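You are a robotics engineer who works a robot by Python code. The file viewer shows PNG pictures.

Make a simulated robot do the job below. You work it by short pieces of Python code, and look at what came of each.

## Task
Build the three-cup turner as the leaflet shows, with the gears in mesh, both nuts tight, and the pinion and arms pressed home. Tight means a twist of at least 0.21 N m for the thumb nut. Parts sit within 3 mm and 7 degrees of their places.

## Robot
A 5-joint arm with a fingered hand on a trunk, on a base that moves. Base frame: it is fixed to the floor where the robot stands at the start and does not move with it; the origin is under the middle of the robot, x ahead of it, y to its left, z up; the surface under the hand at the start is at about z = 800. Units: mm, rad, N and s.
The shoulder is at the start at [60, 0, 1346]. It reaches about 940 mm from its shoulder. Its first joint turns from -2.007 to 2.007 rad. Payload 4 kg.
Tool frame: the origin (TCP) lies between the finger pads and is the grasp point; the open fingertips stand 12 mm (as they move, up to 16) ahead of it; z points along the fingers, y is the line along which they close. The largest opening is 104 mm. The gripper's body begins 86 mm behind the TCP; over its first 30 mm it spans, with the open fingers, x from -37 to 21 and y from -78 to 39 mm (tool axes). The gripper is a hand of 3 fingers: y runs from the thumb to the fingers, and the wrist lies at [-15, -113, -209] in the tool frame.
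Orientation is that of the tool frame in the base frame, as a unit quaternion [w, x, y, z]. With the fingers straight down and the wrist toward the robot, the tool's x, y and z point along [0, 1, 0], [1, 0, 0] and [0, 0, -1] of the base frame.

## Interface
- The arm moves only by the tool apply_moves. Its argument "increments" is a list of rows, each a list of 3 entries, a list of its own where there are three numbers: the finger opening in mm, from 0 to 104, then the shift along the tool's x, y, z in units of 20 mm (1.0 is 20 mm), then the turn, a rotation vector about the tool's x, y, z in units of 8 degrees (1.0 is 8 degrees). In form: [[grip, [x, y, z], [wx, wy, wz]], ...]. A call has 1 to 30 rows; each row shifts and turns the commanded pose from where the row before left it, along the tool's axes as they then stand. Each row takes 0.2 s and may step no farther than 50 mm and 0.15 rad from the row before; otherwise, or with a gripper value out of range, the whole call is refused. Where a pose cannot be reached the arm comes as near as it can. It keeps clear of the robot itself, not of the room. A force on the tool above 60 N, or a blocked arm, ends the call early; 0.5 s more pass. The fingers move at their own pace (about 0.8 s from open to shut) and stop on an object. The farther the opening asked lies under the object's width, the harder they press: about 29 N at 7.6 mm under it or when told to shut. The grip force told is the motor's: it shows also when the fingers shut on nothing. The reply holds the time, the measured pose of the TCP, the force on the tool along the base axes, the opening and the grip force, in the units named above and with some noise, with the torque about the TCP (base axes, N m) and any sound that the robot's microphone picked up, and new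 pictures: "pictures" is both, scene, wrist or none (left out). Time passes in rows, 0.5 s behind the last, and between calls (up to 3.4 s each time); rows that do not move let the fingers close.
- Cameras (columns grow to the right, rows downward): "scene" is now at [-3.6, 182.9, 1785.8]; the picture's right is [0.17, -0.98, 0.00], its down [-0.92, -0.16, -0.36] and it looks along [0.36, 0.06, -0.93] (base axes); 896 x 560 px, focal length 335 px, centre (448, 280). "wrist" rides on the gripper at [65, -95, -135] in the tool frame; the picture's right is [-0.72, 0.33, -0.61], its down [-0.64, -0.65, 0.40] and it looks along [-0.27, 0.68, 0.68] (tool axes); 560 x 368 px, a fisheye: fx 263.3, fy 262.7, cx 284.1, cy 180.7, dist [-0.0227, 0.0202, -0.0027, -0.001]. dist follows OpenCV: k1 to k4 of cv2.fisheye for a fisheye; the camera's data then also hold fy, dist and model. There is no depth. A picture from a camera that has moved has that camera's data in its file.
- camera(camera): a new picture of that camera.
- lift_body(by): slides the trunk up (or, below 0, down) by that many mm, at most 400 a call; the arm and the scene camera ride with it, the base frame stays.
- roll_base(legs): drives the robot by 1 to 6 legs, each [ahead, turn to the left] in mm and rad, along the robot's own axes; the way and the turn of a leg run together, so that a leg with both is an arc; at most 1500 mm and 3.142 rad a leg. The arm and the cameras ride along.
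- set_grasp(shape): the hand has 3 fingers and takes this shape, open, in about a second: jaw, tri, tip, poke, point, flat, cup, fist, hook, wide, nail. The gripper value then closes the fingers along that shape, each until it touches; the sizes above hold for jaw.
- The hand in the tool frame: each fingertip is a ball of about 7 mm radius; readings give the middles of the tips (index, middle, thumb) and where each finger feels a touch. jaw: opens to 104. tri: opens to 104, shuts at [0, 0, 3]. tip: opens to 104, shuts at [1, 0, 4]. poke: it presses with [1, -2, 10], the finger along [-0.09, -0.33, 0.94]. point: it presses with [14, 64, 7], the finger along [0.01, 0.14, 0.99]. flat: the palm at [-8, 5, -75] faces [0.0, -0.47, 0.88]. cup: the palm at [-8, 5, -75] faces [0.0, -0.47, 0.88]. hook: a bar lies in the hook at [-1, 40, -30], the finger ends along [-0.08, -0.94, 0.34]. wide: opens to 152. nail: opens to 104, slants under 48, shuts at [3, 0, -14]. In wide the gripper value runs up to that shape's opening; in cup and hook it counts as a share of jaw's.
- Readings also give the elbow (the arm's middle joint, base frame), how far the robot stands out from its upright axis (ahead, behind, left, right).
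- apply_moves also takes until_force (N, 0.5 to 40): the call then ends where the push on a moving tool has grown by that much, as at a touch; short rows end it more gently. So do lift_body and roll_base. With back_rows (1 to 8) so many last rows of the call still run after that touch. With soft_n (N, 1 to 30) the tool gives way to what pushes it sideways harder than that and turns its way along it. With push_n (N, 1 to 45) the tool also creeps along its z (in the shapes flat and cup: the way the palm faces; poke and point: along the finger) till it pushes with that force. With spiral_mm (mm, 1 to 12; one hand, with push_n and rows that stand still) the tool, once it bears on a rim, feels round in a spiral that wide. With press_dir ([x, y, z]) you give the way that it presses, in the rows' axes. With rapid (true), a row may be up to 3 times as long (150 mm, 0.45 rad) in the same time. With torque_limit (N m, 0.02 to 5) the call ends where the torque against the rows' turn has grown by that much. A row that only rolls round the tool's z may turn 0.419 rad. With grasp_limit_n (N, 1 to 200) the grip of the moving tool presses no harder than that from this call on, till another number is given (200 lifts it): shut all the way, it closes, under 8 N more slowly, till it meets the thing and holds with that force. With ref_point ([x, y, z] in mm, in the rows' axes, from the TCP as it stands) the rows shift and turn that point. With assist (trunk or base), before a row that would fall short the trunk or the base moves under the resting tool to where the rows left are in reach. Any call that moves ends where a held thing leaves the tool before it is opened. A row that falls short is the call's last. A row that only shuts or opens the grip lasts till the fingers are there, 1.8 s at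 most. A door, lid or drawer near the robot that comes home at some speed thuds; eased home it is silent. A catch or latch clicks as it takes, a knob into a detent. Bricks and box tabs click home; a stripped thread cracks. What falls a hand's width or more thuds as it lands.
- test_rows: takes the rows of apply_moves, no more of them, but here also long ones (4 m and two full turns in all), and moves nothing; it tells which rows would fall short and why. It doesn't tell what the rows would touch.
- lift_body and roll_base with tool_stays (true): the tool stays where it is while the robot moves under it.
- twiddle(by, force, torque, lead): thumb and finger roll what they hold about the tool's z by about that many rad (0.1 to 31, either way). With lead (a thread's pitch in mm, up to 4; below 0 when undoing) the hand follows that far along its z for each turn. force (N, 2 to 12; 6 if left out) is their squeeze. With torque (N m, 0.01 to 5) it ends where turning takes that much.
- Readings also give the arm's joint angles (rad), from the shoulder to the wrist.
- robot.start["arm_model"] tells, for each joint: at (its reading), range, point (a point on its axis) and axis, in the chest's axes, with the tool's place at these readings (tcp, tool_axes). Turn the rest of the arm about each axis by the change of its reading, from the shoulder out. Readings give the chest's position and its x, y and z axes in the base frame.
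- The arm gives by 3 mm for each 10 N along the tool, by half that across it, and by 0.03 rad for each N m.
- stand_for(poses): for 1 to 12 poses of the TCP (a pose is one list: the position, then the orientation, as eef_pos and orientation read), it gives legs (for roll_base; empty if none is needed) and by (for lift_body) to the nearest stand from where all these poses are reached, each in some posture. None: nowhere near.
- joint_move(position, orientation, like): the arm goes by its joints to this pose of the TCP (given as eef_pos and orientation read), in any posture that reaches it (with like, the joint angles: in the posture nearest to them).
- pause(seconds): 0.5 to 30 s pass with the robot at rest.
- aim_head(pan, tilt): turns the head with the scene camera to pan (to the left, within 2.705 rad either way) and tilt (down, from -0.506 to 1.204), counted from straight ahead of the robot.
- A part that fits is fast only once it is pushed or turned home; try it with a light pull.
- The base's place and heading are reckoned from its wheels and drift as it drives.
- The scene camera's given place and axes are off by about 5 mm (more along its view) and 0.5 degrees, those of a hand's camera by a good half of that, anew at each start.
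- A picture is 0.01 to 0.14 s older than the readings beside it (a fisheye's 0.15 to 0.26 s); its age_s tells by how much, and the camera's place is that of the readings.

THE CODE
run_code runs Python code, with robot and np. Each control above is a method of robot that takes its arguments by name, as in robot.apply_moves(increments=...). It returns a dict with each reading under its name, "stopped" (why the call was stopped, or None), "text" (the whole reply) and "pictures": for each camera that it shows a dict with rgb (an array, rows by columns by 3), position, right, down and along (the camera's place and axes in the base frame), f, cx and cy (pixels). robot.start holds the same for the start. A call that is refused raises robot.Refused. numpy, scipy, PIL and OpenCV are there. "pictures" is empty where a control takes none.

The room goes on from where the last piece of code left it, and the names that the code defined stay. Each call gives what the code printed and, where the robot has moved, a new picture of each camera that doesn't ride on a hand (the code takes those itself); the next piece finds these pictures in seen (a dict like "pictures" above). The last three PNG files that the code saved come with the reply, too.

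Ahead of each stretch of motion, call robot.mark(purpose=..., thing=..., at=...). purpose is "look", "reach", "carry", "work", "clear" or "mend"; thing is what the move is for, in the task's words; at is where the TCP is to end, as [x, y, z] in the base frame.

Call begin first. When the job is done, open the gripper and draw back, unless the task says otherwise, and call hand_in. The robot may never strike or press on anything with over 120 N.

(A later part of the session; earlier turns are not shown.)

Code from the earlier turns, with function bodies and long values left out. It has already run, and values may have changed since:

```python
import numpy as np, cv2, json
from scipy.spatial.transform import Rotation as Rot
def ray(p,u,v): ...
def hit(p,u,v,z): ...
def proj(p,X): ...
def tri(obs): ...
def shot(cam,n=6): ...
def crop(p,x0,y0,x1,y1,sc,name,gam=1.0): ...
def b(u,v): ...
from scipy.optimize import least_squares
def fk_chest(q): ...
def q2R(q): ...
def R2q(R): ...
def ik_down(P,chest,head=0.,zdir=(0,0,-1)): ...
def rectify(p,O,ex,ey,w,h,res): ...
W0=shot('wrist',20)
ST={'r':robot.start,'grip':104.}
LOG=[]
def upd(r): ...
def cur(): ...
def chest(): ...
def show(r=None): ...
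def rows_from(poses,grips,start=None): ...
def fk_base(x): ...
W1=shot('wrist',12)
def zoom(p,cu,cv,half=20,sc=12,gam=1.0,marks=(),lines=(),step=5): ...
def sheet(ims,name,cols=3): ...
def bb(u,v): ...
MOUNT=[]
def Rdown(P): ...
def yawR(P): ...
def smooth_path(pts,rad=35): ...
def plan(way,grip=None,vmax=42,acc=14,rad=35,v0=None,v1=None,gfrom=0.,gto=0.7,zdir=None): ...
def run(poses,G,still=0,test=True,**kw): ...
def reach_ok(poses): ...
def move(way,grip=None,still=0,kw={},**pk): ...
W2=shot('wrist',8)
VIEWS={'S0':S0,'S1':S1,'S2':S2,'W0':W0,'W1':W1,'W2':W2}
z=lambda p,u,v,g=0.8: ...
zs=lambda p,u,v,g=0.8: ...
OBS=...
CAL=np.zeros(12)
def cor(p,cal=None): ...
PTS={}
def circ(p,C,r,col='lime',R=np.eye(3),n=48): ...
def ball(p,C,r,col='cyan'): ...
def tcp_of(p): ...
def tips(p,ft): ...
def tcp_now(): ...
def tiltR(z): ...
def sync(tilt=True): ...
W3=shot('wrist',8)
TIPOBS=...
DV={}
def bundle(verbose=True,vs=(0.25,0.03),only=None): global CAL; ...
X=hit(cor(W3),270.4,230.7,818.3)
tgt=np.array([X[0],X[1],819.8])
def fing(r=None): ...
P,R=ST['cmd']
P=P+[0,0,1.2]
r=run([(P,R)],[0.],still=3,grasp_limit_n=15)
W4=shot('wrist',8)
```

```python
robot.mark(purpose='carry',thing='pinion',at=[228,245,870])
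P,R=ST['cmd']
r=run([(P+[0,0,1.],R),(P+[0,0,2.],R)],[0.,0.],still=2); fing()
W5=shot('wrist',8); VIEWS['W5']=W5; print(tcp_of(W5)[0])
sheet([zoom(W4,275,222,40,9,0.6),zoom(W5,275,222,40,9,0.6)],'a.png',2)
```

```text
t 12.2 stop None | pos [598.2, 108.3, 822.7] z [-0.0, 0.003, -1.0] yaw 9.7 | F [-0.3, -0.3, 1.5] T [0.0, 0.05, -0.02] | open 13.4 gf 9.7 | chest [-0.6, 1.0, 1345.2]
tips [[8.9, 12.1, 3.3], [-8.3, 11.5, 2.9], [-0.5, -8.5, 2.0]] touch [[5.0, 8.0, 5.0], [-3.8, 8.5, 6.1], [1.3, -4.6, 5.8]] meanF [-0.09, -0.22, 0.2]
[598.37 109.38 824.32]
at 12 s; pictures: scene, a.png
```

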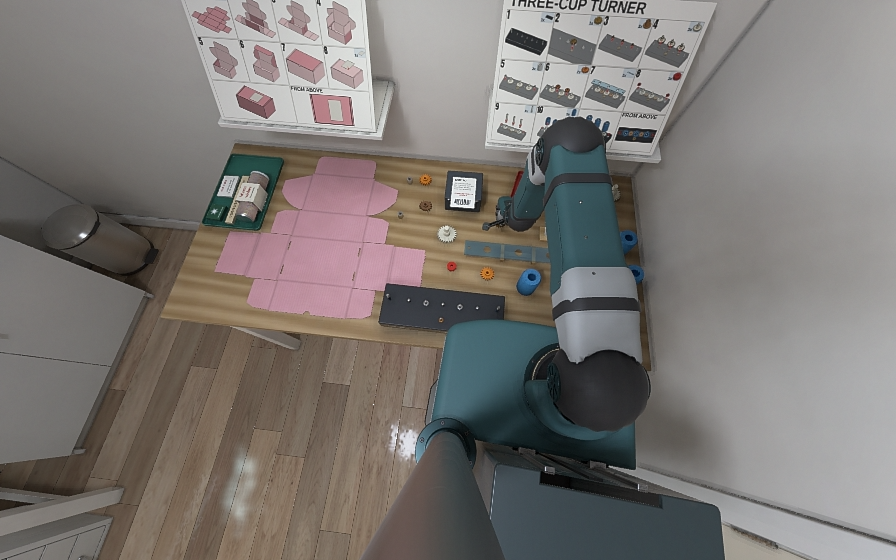

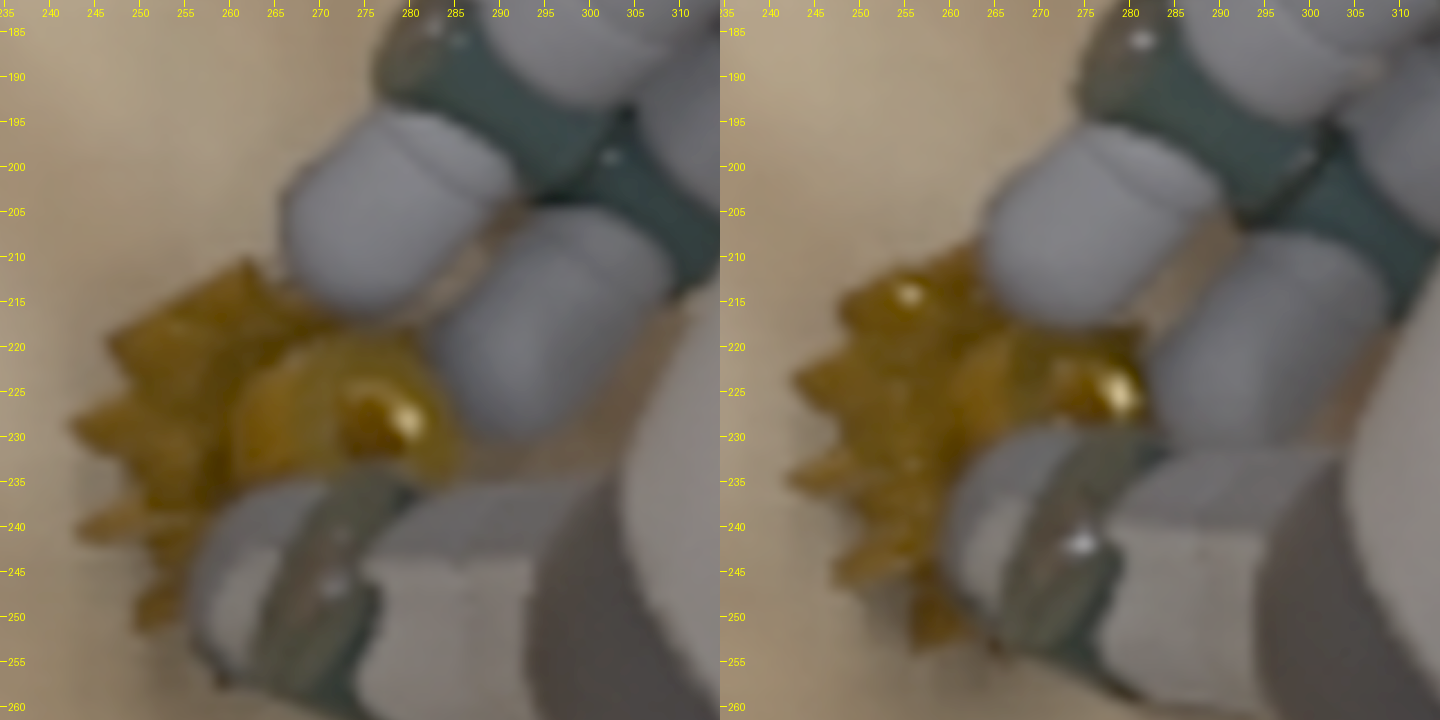

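```python
def track(a,b,pts,win=15,guess=None):
    ga=cv2.cvtColor(a['rgb'],cv2.COLOR_RGB2GRAY); gb=cv2.cvtColor(b['rgb'],cv2.COLOR_RGB2GRAY)
    p=np.array(pts,np.float32).reshape(-1,1,2); g=p.copy() if guess is None else np.array(guess,np.float32).reshape(-1,1,2)
    q,st,e=cv2.calcOpticalFlowPyrLK(ga,gb,p,g,winSize=(win,win),maxLevel=2,flags=cv2.OPTFLOW_USE_INITIAL_FLOW)
    return q.reshape(-1,2)
nm=['wtop','plateH','lNR','lFR']
for A,B,n in((W3,W4,'3>4'),(W3,W5,'3>5')):
    pa=np.array([OBS[k]['W3'] for k in nm]); q=track(A,B,pa,21)
    X=np.array([hit(cor(A),*OBS[k]['W3'],PTS[k][2]) for k in nm])
    def f(t):
        c=dict(cor(A)); c['position']=c['position']+t; return (proj(c,X)-q).ravel()
    s=least_squares(f,np.zeros(3)); print(n,'image shift',s.x,'res',s.fun.round(2),'reported cam shift',B['position']-A['position'], 'rot',np.degrees(Rot.from_matrix(tcp_of(B)[1]@tcp_of(A)[1].T).as_rotvec()))
for l in LOG[-5:]: print(l['eef_pos'],l['joint angles'],l['orientation'])
for m in MOUNT: print(m[0],np.degrees(Rot.from_matrix(m[1]@MOUNT[0][1].T).as_rotvec()))
print(ST['r']['pictures']['wrist']['position'],W5['position'],ST['r']['pictures']['wrist']['age_s'],W5['age_s'])
```

```text
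3>4 image shift [-2.1   2.14 -3.42] res [-0.14 -0.03  0.32  0.12 -0.11 -0.1  -0.06 -0.2 ] reported cam shift [-1.5  0.1 -3.1] rot [ 0.06 -0.03  0.12]
3>5 image shift [-1.95  2.24 -1.36] res [-0.25  0.01  0.25 -0.    0.08  0.   -0.15 -0.2 ] reported cam shift [-1.2  2.4  0.8] rot [0.11 0.06 0.1 ]
[600.5, 106.2, 824.5] [-0.166, 1.372, 0.0, 1.602, 0.0, -0.478, 0.003] [-0.001, 0.646, 0.763, 0.0]
[597.0, 107.7, 820.5] [-0.171, 1.381, 0.0, 1.597, 0.0, -0.482, 0.007] [-0.001, 0.645, 0.764, 0.001]
[597.6, 108.7, 821.5] [-0.171, 1.379, 0.0, 1.599, 0.0, -0.483, 0.007] [-0.001, 0.645, 0.764, 0.002]
[597.6, 108.8, 821.3] [-0.171, 1.379, 0.0, 1.599, 0.0, -0.482, 0.007] [-0.001, 0.645, 0.764, 0.001]
[598.2, 108.3, 822.7] [-0.171, 1.372, 0.0, 1.604, 0.0, -0.482, 0.007] [-0.001, 0.645, 0.764, 0.001]
[  65.86  -96.31 -134.54] [-0.  0. -0.]
[  65.37  -95.28 -135.53] [-0.07  0.01  0.02]
[  65.41  -96.64 -133.58] [-0.25 -0.04  0.23]
[  63.34  -95.18 -133.61] [-0.17 -0.15  0.28]
[  63.15  -95.29 -133.75] [-0.2  -0.06  0.27]
[  65.97  -95.12 -136.24] [-0.11  0.01  0.3 ]
[493.4 157.  959.1] [493.4 157.  959.1] 0.218 0.218
at 12 s; pictures: none, as the robot has not moved
```

```python
MP=np.array([65.,-95,-135]); U,_,Vt=np.linalg.svd(np.mean([m[1] for m in MOUNT],0)); MR=U@Vt
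def fixview(p,r):
    q=dict(p); P=np.array(r['eef_pos'],float); R1=q2R(r['orientation'])
    raw=p.get('raw') or {k:np.array(p[k]) for k in('position','right','down','along')}
    A=np.array([raw['right'],raw['down'],raw['along']],float).T; U,_,Vt=np.linalg.svd(A); R2=U@Vt@MR.T
    R=Rot.from_matrix([R1,R2]).mean().as_matrix()
    P=0.9*P+0.1*(raw['position']-R@MP)
    q['raw']=raw; q['P']=P; q['R']=R; q['position']=P+R@MP; q['right'],q['down'],q['along']=(R@MR).T; q['r']={k:v for k,v in r.items() if k not in('pictures','text')}
    return q
def tcp_of(p): return p['P'],p['R']
def wshot(name,n=8):
    VIEWS[name]=fixview(shot('wrist',n),ST['r']); return VIEWS[name]
def tcp_now():
    q=fixview(robot.camera(camera='wrist')['pictures']['wrist'],ST['r']); return q['P'],q['R']
for i,l in enumerate(LOG): print(i,l['eef_pos'])
W0=VIEWS['W0']=fixview(W0,robot.start); l=dict(LOG[0]); l['eef_pos']=[276.6,273.25,959.8]; W1=VIEWS['W1']=fixview(W1,l)
W2=VIEWS['W2']=fixview(W2,LOG[2]); W3=VIEWS['W3']=fixview(W3,LOG[3]); W4=VIEWS['W4']=fixview(W4,LOG[6]); W5=VIEWS['W5']=fixview(W5,LOG[7])
bundle(vs=(0.3,0.05)); print(DV)
P,R=tcp_of(W5); X=hit(cor(W5),276,225.6,818.3); print(X,R.T@(X-P))
w=cor(W5)
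sheet([zoom(W5,270,228,35,14,0.6,lines=[circ(w,X,3),circ(w,X,8),circ(w,X-[0,0,8],17.5,'red'),circ(w,X-[0,0,17],17.5,'white')])],'a.png',2)
```

```text
0 [276.8, 273.2, 959.8]
1 [276.4, 273.3, 959.8]
2 [599.8, 111.5, 885.4]
3 [600.5, 106.2, 824.5]
4 [597.0, 107.7, 820.5]
5 [597.6, 108.7, 821.5]
6 [597.6, 108.8, 821.3]
7 [598.2, 108.3, 822.7]
cal [ -2.02   0.84  -2.16  -0.19   0.25  -0.27   5.4    1.93 -14.64  -0.16
  -0.21   0.3 ] 
 sd [0.53 0.54 1.6  0.16 0.14 0.11 3.94 3.72 2.8  0.2  0.22 0.13] cost 50.2 dof 63
pinion [599.37 107.25 817.91] [1.5 0.7 1.7] {'W2': [0.4, -0.2], 'W0': [-0.2, 0.1], 'W1': [0.4, 0.2], 'S0': [-0.2, 0.2], 'W3': [-0.2, 0.1]}
wtop [531.19 279.34 846.52] [1.4 0.8 1.4] {'W2': [-0.3, 0.1], 'W0': [-0.2, 0.3], 'S2': [0.2, -0.1], 'W3': [0.3, -0.2]}
brown [629.55 372.27 812.11] [1.9 1.4 2. ] {'W2': [0.1, -0.1], 'W0': [-0.1, 0.0], 'S2': [0.0, 0.1]}
or2 [738.02 394.28 811.9 ] [2.7 1.7 2.4] {'W2': [-0.1, -0.0], 'W0': [0.1, 0.1], 'S2': [0.1, -0.1]}
or1 [411.48 127.   814.35] [1.5 0.5 2. ] {'W1': [-0.2, 0.2], 'W0': [-0.1, -0.1], 'S0': [0.3, -0.3]}
plateH [486.47 197.93 817.9 ] [1.2 0.5 1.3] {'W2': [-0.1, 0.1], 'W0': [-0.2, -0.1], 'S2': [0.0, -0.2], 'W3': [0.1, 0.0]}
lNL [596.1  279.83 871.87] [1.7 1.  1.7] {'W2': [-0.0, 0.2], 'W0': [-0.2, -0.3], 'S2': [0.2, -0.5]}
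lNR [600.53 201.58 873.61] [1.7 0.6 1.5] {'W2': [-0.1, 0.1], 'W0': [0.2, -0.2], 'S2': [-0.3, -0.6], 'W3': [-0.0, 0.1]}
lFR [716.69 210.78 875.36] [2.5 0.8 1.9] {'W2': [-0.4, -0.4], 'W0': [0.4, -0.2], 'S2': [-0.1, 0.2], 'W3': [0.2, 0.4]}
lFL [712.66 289.2  873.31] [2.7 1.3 2.1] {'W2': [-0.0, -0.2], 'W0': [-0.1, 0.2], 'S2': [0.3, -0.2]}
bush1 [742.   -99.94 815.71] [2.1 1.5 2.1] {'W2': [0.1, -0.2], 'W0': [0.1, 0.1], 'S1': [-0.1, 0.2]}
bush2 [ 772.81 -164.67  815.08] [2.5 2.2 2.4] {'W2': [0.0, -0.1], 'S1': [0.1, 0.3]}
arm1 [586.16 -50.54 940.75] [1.5 1.  1.2] {'W2': [-0.2, 0.0], 'W0': [0.4, -0.1], 'S1': [-0.3, -0.0]}
SL [264.03 407.46 880.56] [1.8 2.1 3.2] {'W1': [0.2, 0.1], 'S0': [-0.3, 0.8]}
P1 [269.02 349.27 851.95] [2.1 1.8 4.4] {'W1': [0.0, 0.0], 'S0': [-0.1, 0.1]}
I1 [272.39 297.57 854.74] [2.9 1.5 6.2] {'W1': [-0.0, -0.1], 'S0': [0.2, -0.1]}
P2 [269.63 245.43 864.69] [3.  0.6 6.3] {'W1': [0.0, -0.0], 'S0': [0.1, 0.0]}
I2 [271.14 196.23 870.93] [2.1 0.9 4. ] {'W1': [0.0, -0.0], 'S0': [0.0, 0.0]}
M [221.86 242.77 881.18] [ 4.1  0.6 14.2] {'W1': [0.0, -0.0], 'S0': [0.0, 0.1]}
tips [[-0.3, 0.3], [-0.4, -0.1], [0.3, 0.3], [-0.1, -0.6]]
{'W0': array([ 0.02, -0.23, -0.29,  0.01, -0.  ,  0.01]), 'W1': array([ 0.28,  0.1 , -0.03, -0.04,  0.07,  0.  ]), 'W2': array([-1.67,  0.  , -0.3 ,  0.1 , -0.1 , -0.1 ]), 'W3': array([ 0.4 ,  0.17,  1.07, -0.05,  0.03,  0.06])}
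[602.22 109.34 818.3 ] [0.24 4.16 4.52]
at 12 s; pictures: a.png
```

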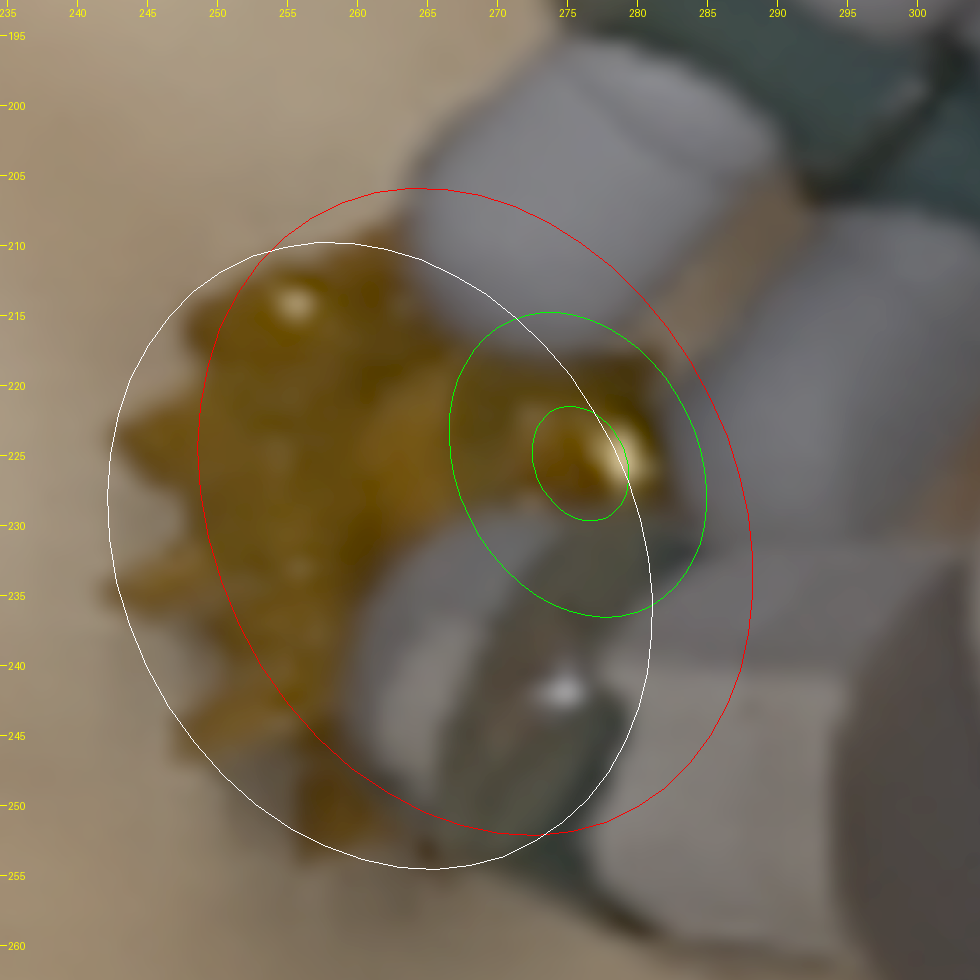

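```python
robot.mark(purpose='mend',thing='pinion',at=[601,109,821])
P,R=sync(False); X=hit(cor(W5),276,225.6,817.5); print(X)
t=X-R[:,1]*1.0
r=run([(P,R),(np.array([t[0],t[1],P[2]]),R),(np.array([t[0],t[1],821.0]),R)],[15.,15.,15.],still=2); fing()
W6=wshot('W6'); print(W6['R'].T@(hit(cor(W6),276,228,817.5)-W6['P']))
sheet([zoom(W6,275,222,40,12,0.6)],'a.png',2)
```

```text
[602.86 109.06 817.5 ]
t 13.7 stop None | pos [601.1, 109.0, 821.1] z [-0.0, 0.003, -1.0] yaw 9.7 | F [-1.3, -0.6, 1.5] T [0.01, 0.0, -0.02] | open 15.9 gf 0.0 | chest [-0.8, 1.0, 1345.2]
tips [[8.4, 14.3, 3.5], [-8.7, 12.8, 3.5], [-0.3, -11.4, 2.5]] touch [[5.9, 10.9, 3.6], [-4.0, 8.1, 3.9], [1.2, -4.7, 4.4]] meanF [-1.03, -0.45, 1.95]
[-0.1   1.91  3.65]
at 14 s; pictures: scene, a.png
```

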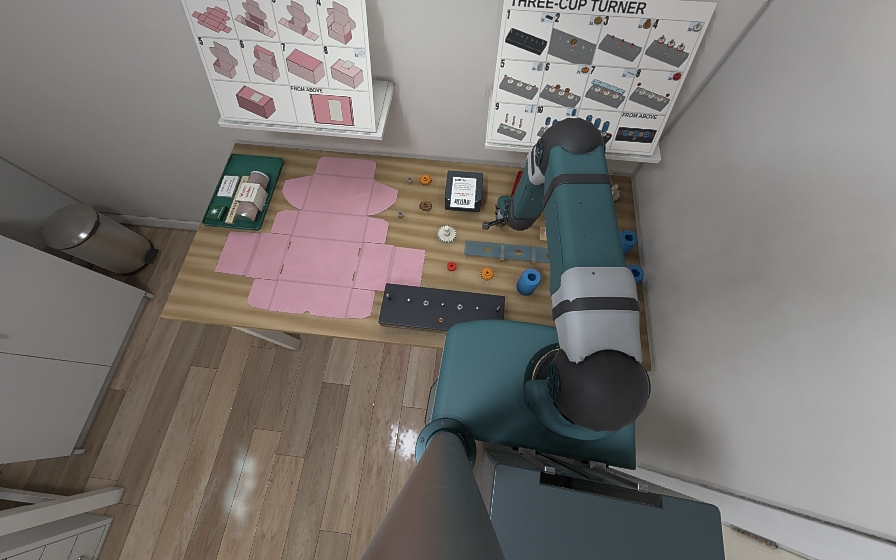

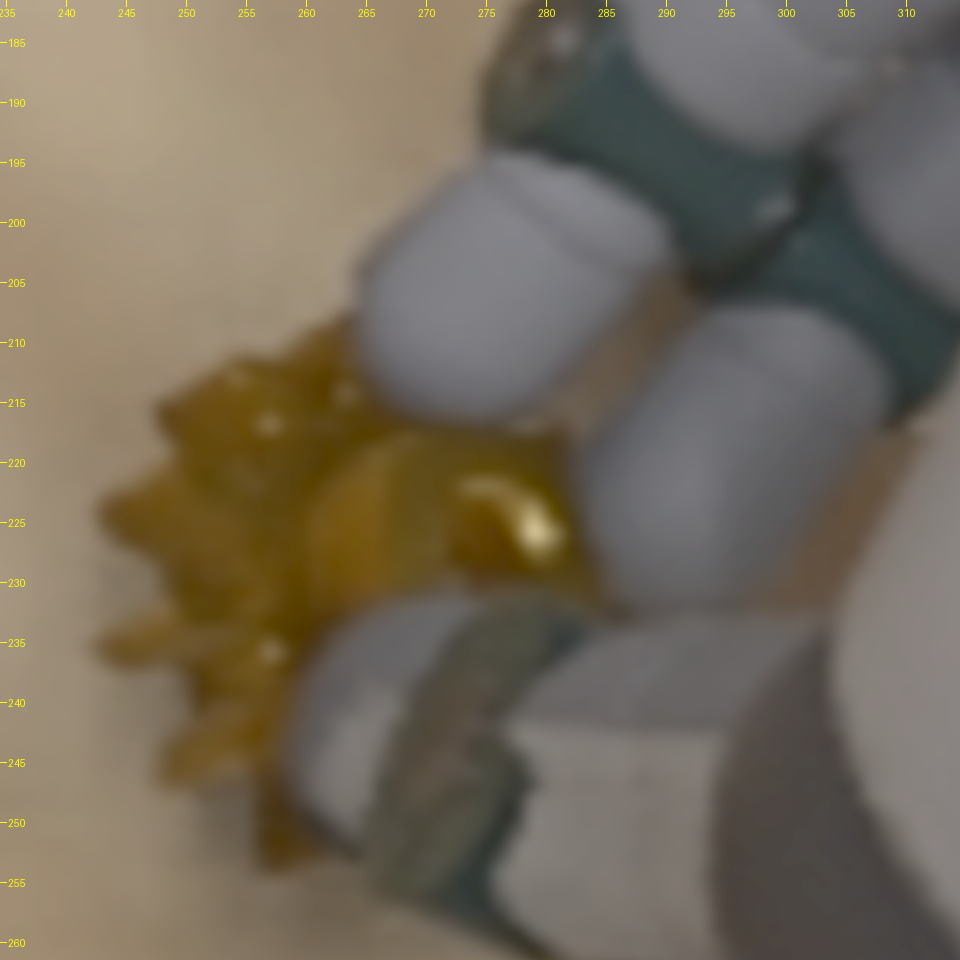

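```python
P,R=ST['cmd']
r=run([(P-[0,0,0.7],R)],[15.],still=0,pictures='none') if False else None
r=run([(P-[0,0,0.7],R),(P-[0,0,0.7],R)],[15.,0.],still=1,grasp_limit_n=12); fing()
W7=wshot('W7')
robot.mark(purpose='carry',thing='pinion',at=[228,245,870])
P,R=ST['cmd']
r=run([(P+[0,0,k],R) for k in(3,9,17)],[0.]*3,still=1); fing()
W8=wshot('W8')
sheet([zoom(W7,275,222,40,9,0.6),zoom(W8,275,222,40,9,0.6)],'a.png',2)
```

```text
t 14.9 stop None | pos [601.2, 109.8, 822.0] z [-0.0, 0.003, -1.0] yaw 9.7 | F [-1.2, 0.1, 1.8] T [0.02, 0.04, -0.01] | open 14.6 gf 12.8 | chest [-0.9, 1.0, 1345.2]
tips [[7.9, 13.5, 3.1], [-9.3, 10.2, 2.6], [-0.5, -8.6, 0.4]] touch [[5.0, 10.2, 3.3], [-5.0, 7.1, 3.4], [0.8, -4.0, 2.6]] meanF [-0.99, 0.12, 2.27]
t 16.3 stop stopped in row 4: the held thing left the tool; the commanded pose is now the measured one | pos [602.5, 110.0, 838.7] z [-0.0, 0.003, -1.0] yaw 9.7 | F [0.6, 0.5, 0.3] T [0.03, 0.01, 0.01] | open 0.0 gf 0.0 | chest [-0.6, 1.0, 1345.2]
clock: 16.3
eef_pos: [602.5, 110.0, 838.7]
orientation: [-0.001, 0.645, 0.764, 0.001]
contact_force: [0.6, 0.5, 0.3]
ft_torque: [0.03, 0.01, 0.01]
opening: 0.0
gripper_force: 0.0
shape: tri
fingertips: [[9.1, 9.2, 4.0], [-9.6, 5.7, 3.5], [-0.2, -5.7, 3.0]]
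joint angles: [-0.171, 1.335, 0.0, 1.627, 0.0, -0.464, 0.007]
elbow: [396.4, 55.5, 1388.5]
joints allow a turn about the tool's z of: [0.0, 0.0]
trunk travel left (down, up): [-859.0, 131.0]
robot x, y, heading: [0.2, -3.4, -0.002]
stands out: [651.0, 286.0, 326.0, 326.0]
chest position: [-0.6, 1.0, 1345.2]
chest axes: [[1.0, 0.0, 0.0], [0.0, 1.0, -0.0001], [0.0, 0.0001, 1.0]]
head pan, tilt: [0.173, 1.201]
stopped in row 4: the held thing left the tool; the commanded pose is now the measured one
tips [[9.1, 9.2, 4.0], [-9.6, 5.7, 3.5], [-0.2, -5.7, 3.0]] touch None meanF None
at 16 s; pictures: scene, a.png
```

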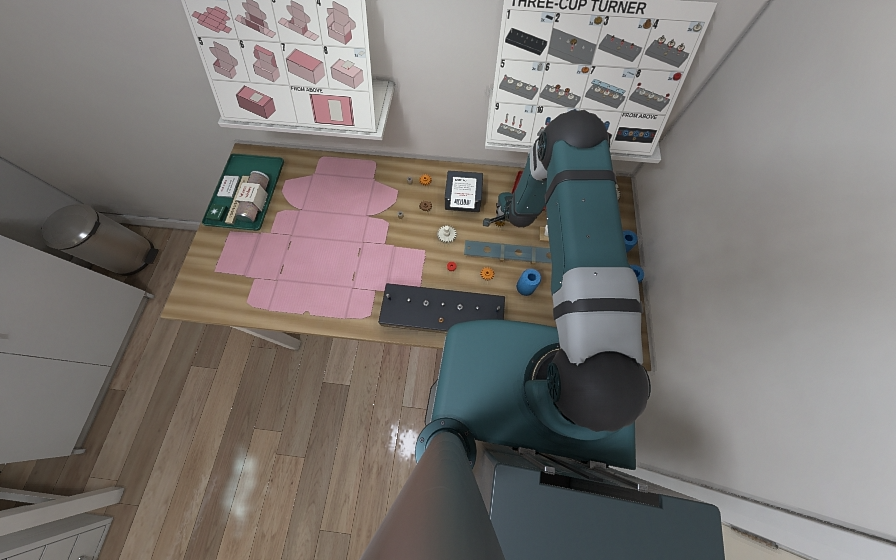

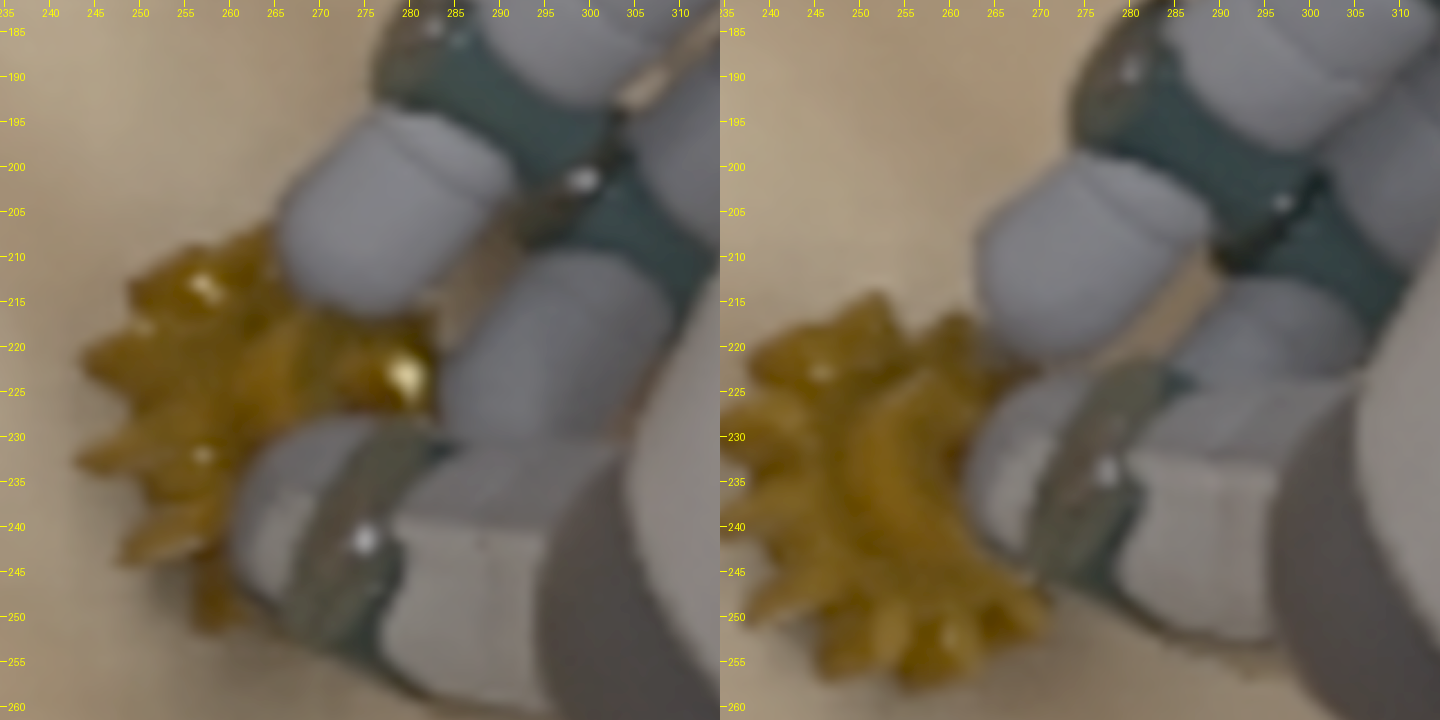

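```python
robot.mark(purpose='mend',thing='pinion',at=[602,109,815])
r=upd(robot.set_grasp(shape='nail')); ST['grip']=104.; print(r['text'])
W9=wshot('W9')
sheet([zoom(W9,255,235,35,12,0.6)],'a.png',2)
P,R=sync(False)
r=run([(P,R)],[45.],still=1); fing()
W10=wshot('W10'); sheet([zoom(W10,275,222,70,9,0.6,lines=tips(W10,r['fingertips']))],'b.png',2)
```

```text
clock: 17.2
eef_pos: [602.6, 110.0, 838.6]
orientation: [-0.001, 0.645, 0.764, 0.001]
contact_force: [0.2, -0.1, 0.0]
ft_torque: [0.01, 0.01, 0.0]
opening: 92.3
gripper_force: 0.1
shape: nail
fingertips: [[2.1, 53.9, 4.5], [-8.8, -5.2, -43.9], [-0.1, -56.8, 2.4]]
joint angles: [-0.171, 1.335, 0.0, 1.627, 0.0, -0.464, 0.007]
elbow: [396.4, 55.5, 1388.5]
trunk travel left (down, up): [-859.0, 131.0]
robot x, y, heading: [0.2, -3.4, -0.002]
stands out: [665.0, 286.0, 326.0, 326.0]
chest position: [-0.5, 1.1, 1345.2]
chest axes: [[1.0, 0.0, -0.0001], [0.0, 1.0, -0.0001], [0.0001, 0.0001, 1.0]]
head pan, tilt: [0.173, 1.201]
t 18.7 stop None | pos [602.6, 110.0, 838.6] z [-0.0, 0.003, -1.0] yaw 9.7 | F [-0.2, -0.6, -0.3] T [-0.03, 0.01, 0.0] | open 56.0 gf 2.0 | chest [-0.5, 1.1, 1345.2]
tips [[0.6, 32.5, -10.4], [-9.2, -3.8, -46.6], [0.9, -36.6, -7.0]] touch None meanF None
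at 19 s; pictures: scene, a.png, b.png
```

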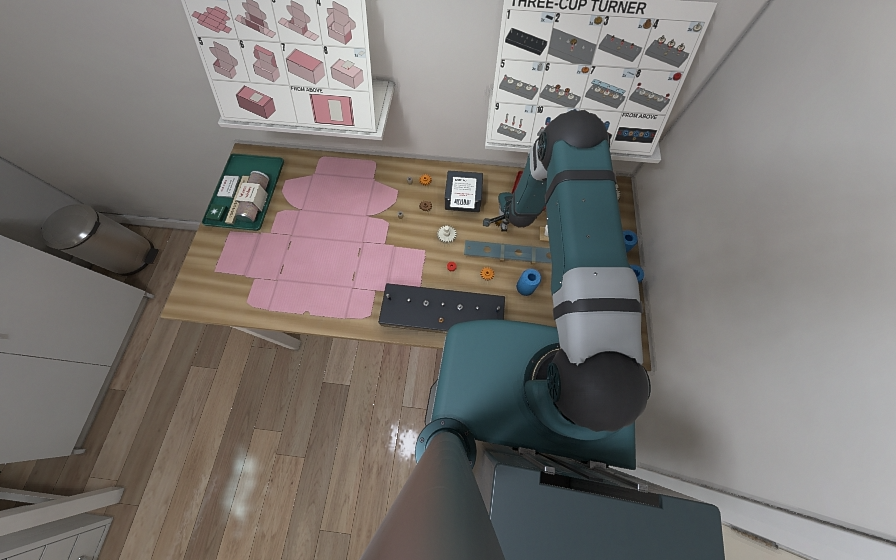

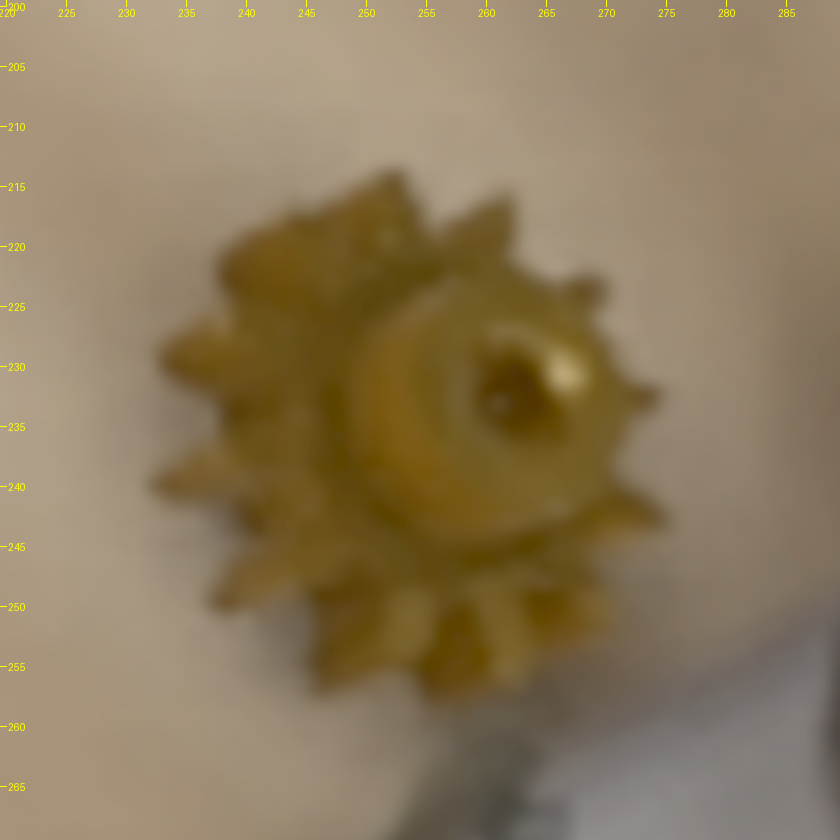

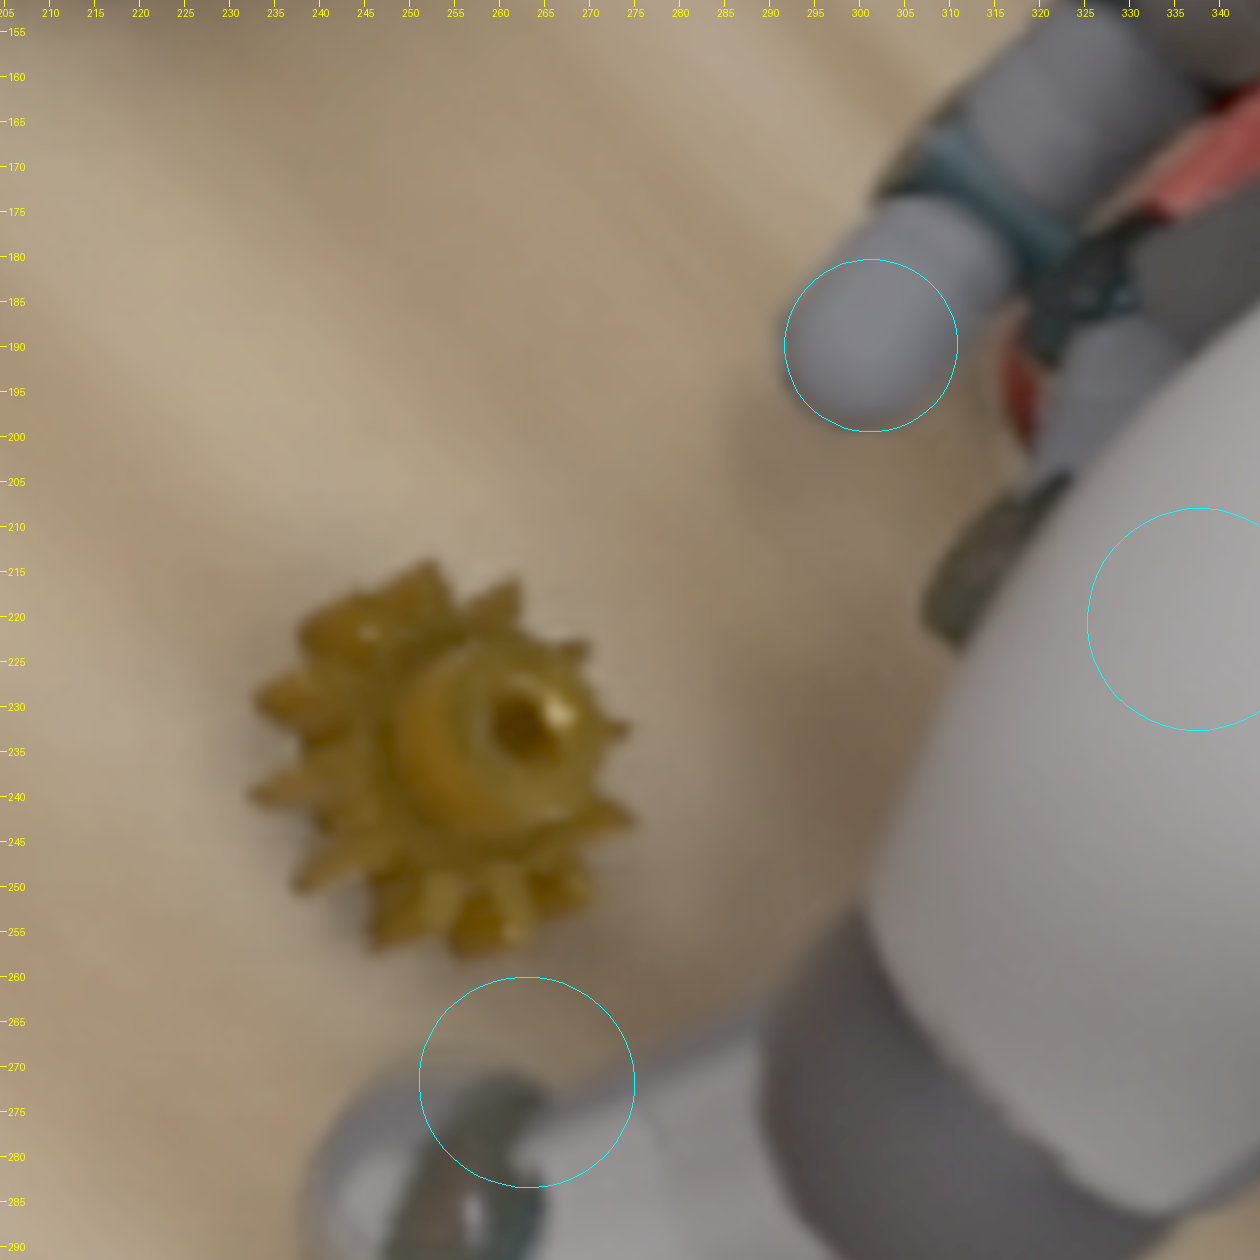

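```python
W10=wshot('W10')
X=hit(cor(W10),263.2,232.4,817.5); print(X); w=cor(W10)
sheet([zoom(W10,275,222,70,9,0.6,lines=[circ(w,X,3),circ(w,X,8),circ(w,X-[0,0,8],17.5,'red'),circ(w,X-[0,0,16],17.5,'white')])],'b.png',2)
print(robot.test_rows(increments=[[45,[0,0,0],[0,0,0]]])['text'])
```

```text
[606.41 110.36 817.5 ]
every row is in reach
fingertips at the last pose, as now bent (base frame): [[630.0, 114.0, 851.0], [601.0, 99.0, 885.0], [571.0, 104.0, 845.0]]
at 19 s; pictures: scene, b.png
```

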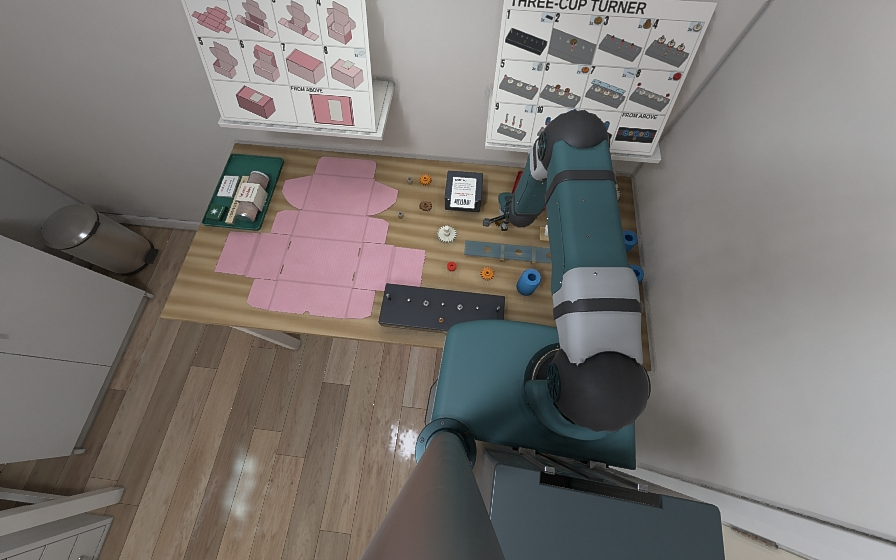

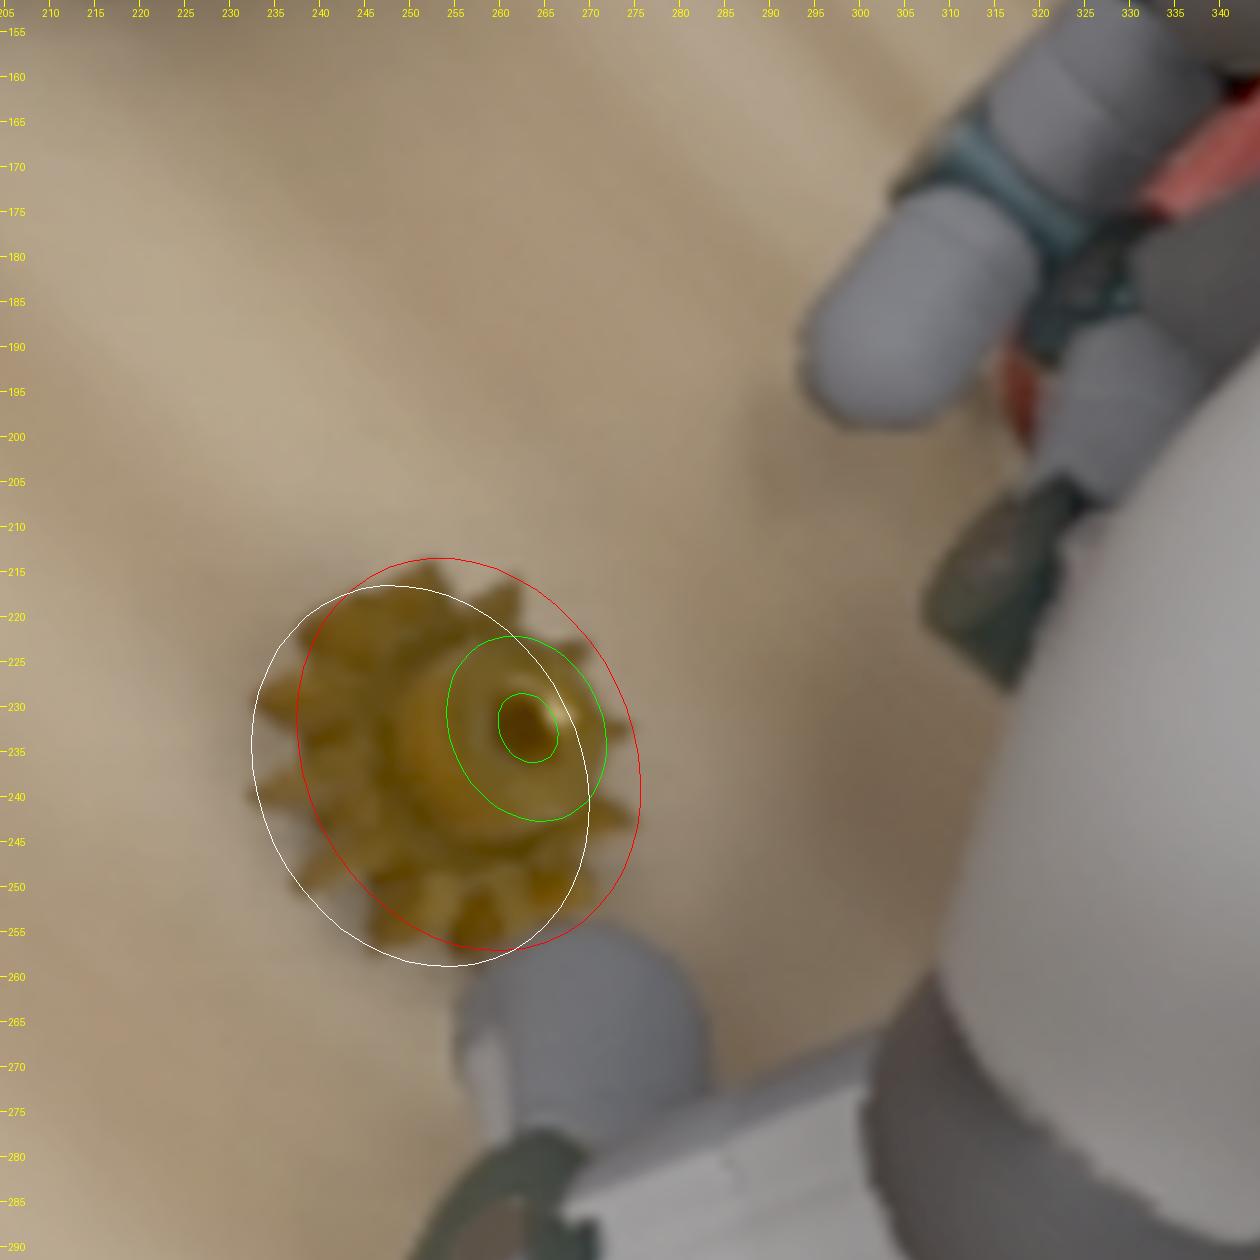

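```python
P,R=sync(False); t=X+R[:,1]*1.8
r=move([(t[0],t[1],828),(t[0],t[1],807)],vmax=14,acc=7,kw=dict(pictures='none')); fing()
r=run([ST['cmd']],[45.],still=5,push_n=3); fing(); print(r['text'])
W11=wshot('W11'); sheet([zoom(W11,285,222,60,10,0.6,lines=tips(W11,r['fingertips']))],'b.png',2)
```

```text
t 20.3 stop None | pos [607.6, 110.0, 805.5] z [-0.0, 0.003, -1.0] yaw 9.5 | F [0.6, 0.7, -0.4] T [0.0, -0.01, -0.03] | open 43.8 gf 0.1 | chest [-0.5, 1.0, 1345.2]
tips [[1.1, 30.5, -13.4], [-9.2, -3.8, -46.6], [1.2, -30.0, -14.6]] touch None meanF None
t 21.9 stop None | pos [607.8, 110.0, 800.2] z [-0.0, 0.003, -1.0] yaw 9.7 | F [0.1, -0.2, -0.9] T [0.0, -0.01, -0.03] | open 43.8 gf 0.1 | chest [-0.5, 1.1, 1345.2]
tips [[1.1, 30.5, -13.4], [-9.2, -3.8, -46.6], [1.2, -30.0, -14.6]] touch None meanF [0.14, -0.02, 0.07]
clock: 21.9
eef_pos: [607.8, 110.0, 800.2]
orientation: [-0.001, 0.645, 0.764, 0.001]
contact_force: [0.1, -0.2, -0.9]
mean force: [0.14, -0.02, 0.07]
ft_torque: [0.0, -0.01, -0.03]
opening: 43.8
gripper_force: 0.1
shape: nail
fingertips: [[1.1, 30.5, -13.4], [-9.2, -3.8, -46.6], [1.2, -30.0, -14.6]]
joint angles: [-0.171, 1.45, 0.0, 1.503, 0.0, -0.457, 0.007]
elbow: [397.4, 57.7, 1347.7]
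joints allow a turn about the tool's z of: [0.0, 0.0]
trunk travel left (down, up): [-859.0, 131.0]
robot x, y, heading: [0.2, -3.4, -0.002]
stands out: [674.0, 286.0, 326.0, 326.0]
chest position: [-0.5, 1.1, 1345.2]
chest axes: [[1.0, 0.0, -0.0001], [0.0, 1.0, -0.0001], [0.0001, 0.0001, 1.0]]
head pan, tilt: [0.173, 1.201]
at 22 s; pictures: scene, b.png
```

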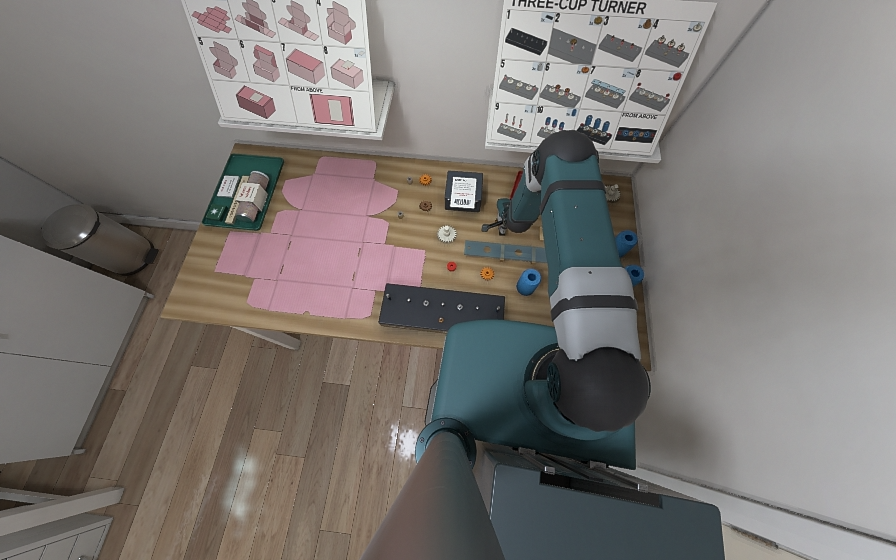

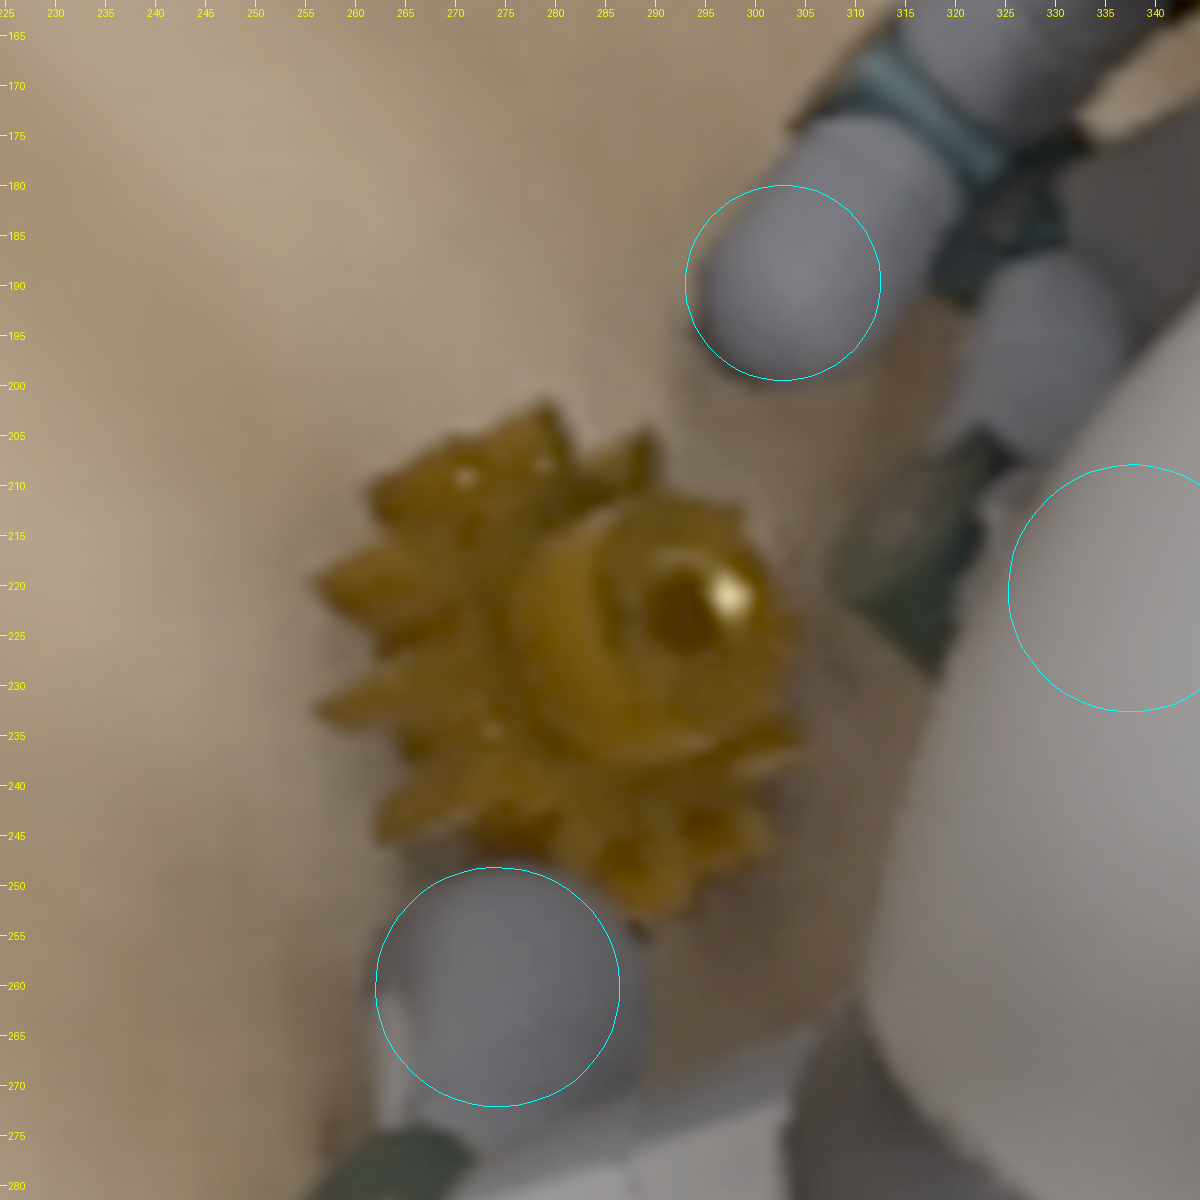

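```python
P,R=sync(False); X=hit(cor(W11),293.7,222.2,818); print(X,R.T@(X-P))
t=X-R@np.array([1.3,0.2,0])
r=run([(np.array([t[0],t[1],798.]),R)],[45.],still=6,push_n=3); fing()
```

```text
[606.12 110.45 818.  ] [  0.74  -1.62 -17.94]
t 23.6 stop None | pos [606.3, 108.8, 793.4] z [-0.001, 0.008, -1.0] yaw 9.1 | F [1.8, 0.3, 3.5] T [0.04, -0.01, 0.03] | open 44.1 gf 0.0 | chest [-0.7, 1.0, 1345.2]
tips [[1.1, 30.5, -13.4], [-9.2, -3.8, -46.6], [1.2, -30.0, -14.6]] touch [[4.1, 25.7, -5.8], [-5.6, 1.1, -24.8], [-3.8, -25.1, -6.5]] meanF [-0.14, -0.17, 2.32]
at 24 s; pictures: scene
```

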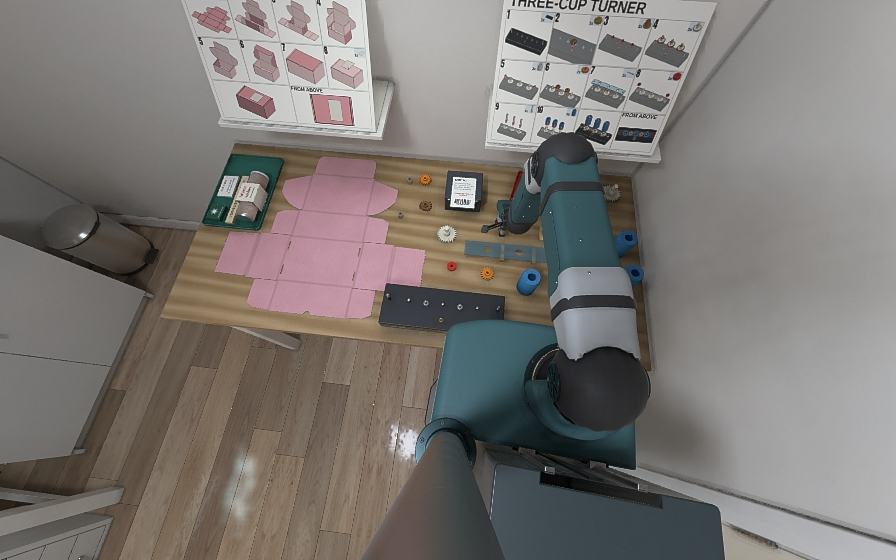

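```python
r=run([ST['cmd']],[0.],still=2,push_n=3,grasp_limit_n=5); fing()
W12=wshot('W12')
robot.mark(purpose='carry',thing='pinion',at=[228,245,870])
P,R=ST['cmd']
r=run([(P+[0,0,k],R) for k in(5,13,21)],[0.]*3,still=1); fing()
W13=wshot('W13')
sheet([zoom(W12,290,222,45,8,0.6),zoom(W13,290,222,45,8,0.6)],'a.png',2)
```

```text
t 24.7 stop None | pos [604.8, 109.0, 792.7] z [-0.003, 0.008, -1.0] yaw 9.1 | F [0.4, -0.4, 1.3] T [0.05, -0.02, 0.01] | open 29.9 gf 3.4 | chest [-0.6, 1.0, 1345.2]
tips [[1.4, 19.9, -14.0], [-9.0, -3.4, -47.2], [1.9, -24.8, -14.7]] touch [[1.7, 14.3, -8.5], None, [1.5, -19.1, -14.0]] meanF [1.1, -0.19, 2.36]
t 26.0 stop None | pos [606.1, 109.3, 814.4] z [-0.003, 0.005, -1.0] yaw 9.1 | F [1.4, 0.0, 0.2] T [0.03, 0.02, 0.01] | open 28.7 gf 3.9 | chest [-0.4, 1.1, 1345.2]
tips [[1.1, 21.1, -13.4], [-9.9, -2.6, -53.0], [2.2, -22.3, -14.7]] touch [[-0.2, 16.8, -9.6], None, [1.7, -18.4, -13.4]] meanF None
at 26 s; pictures: scene, a.png
```

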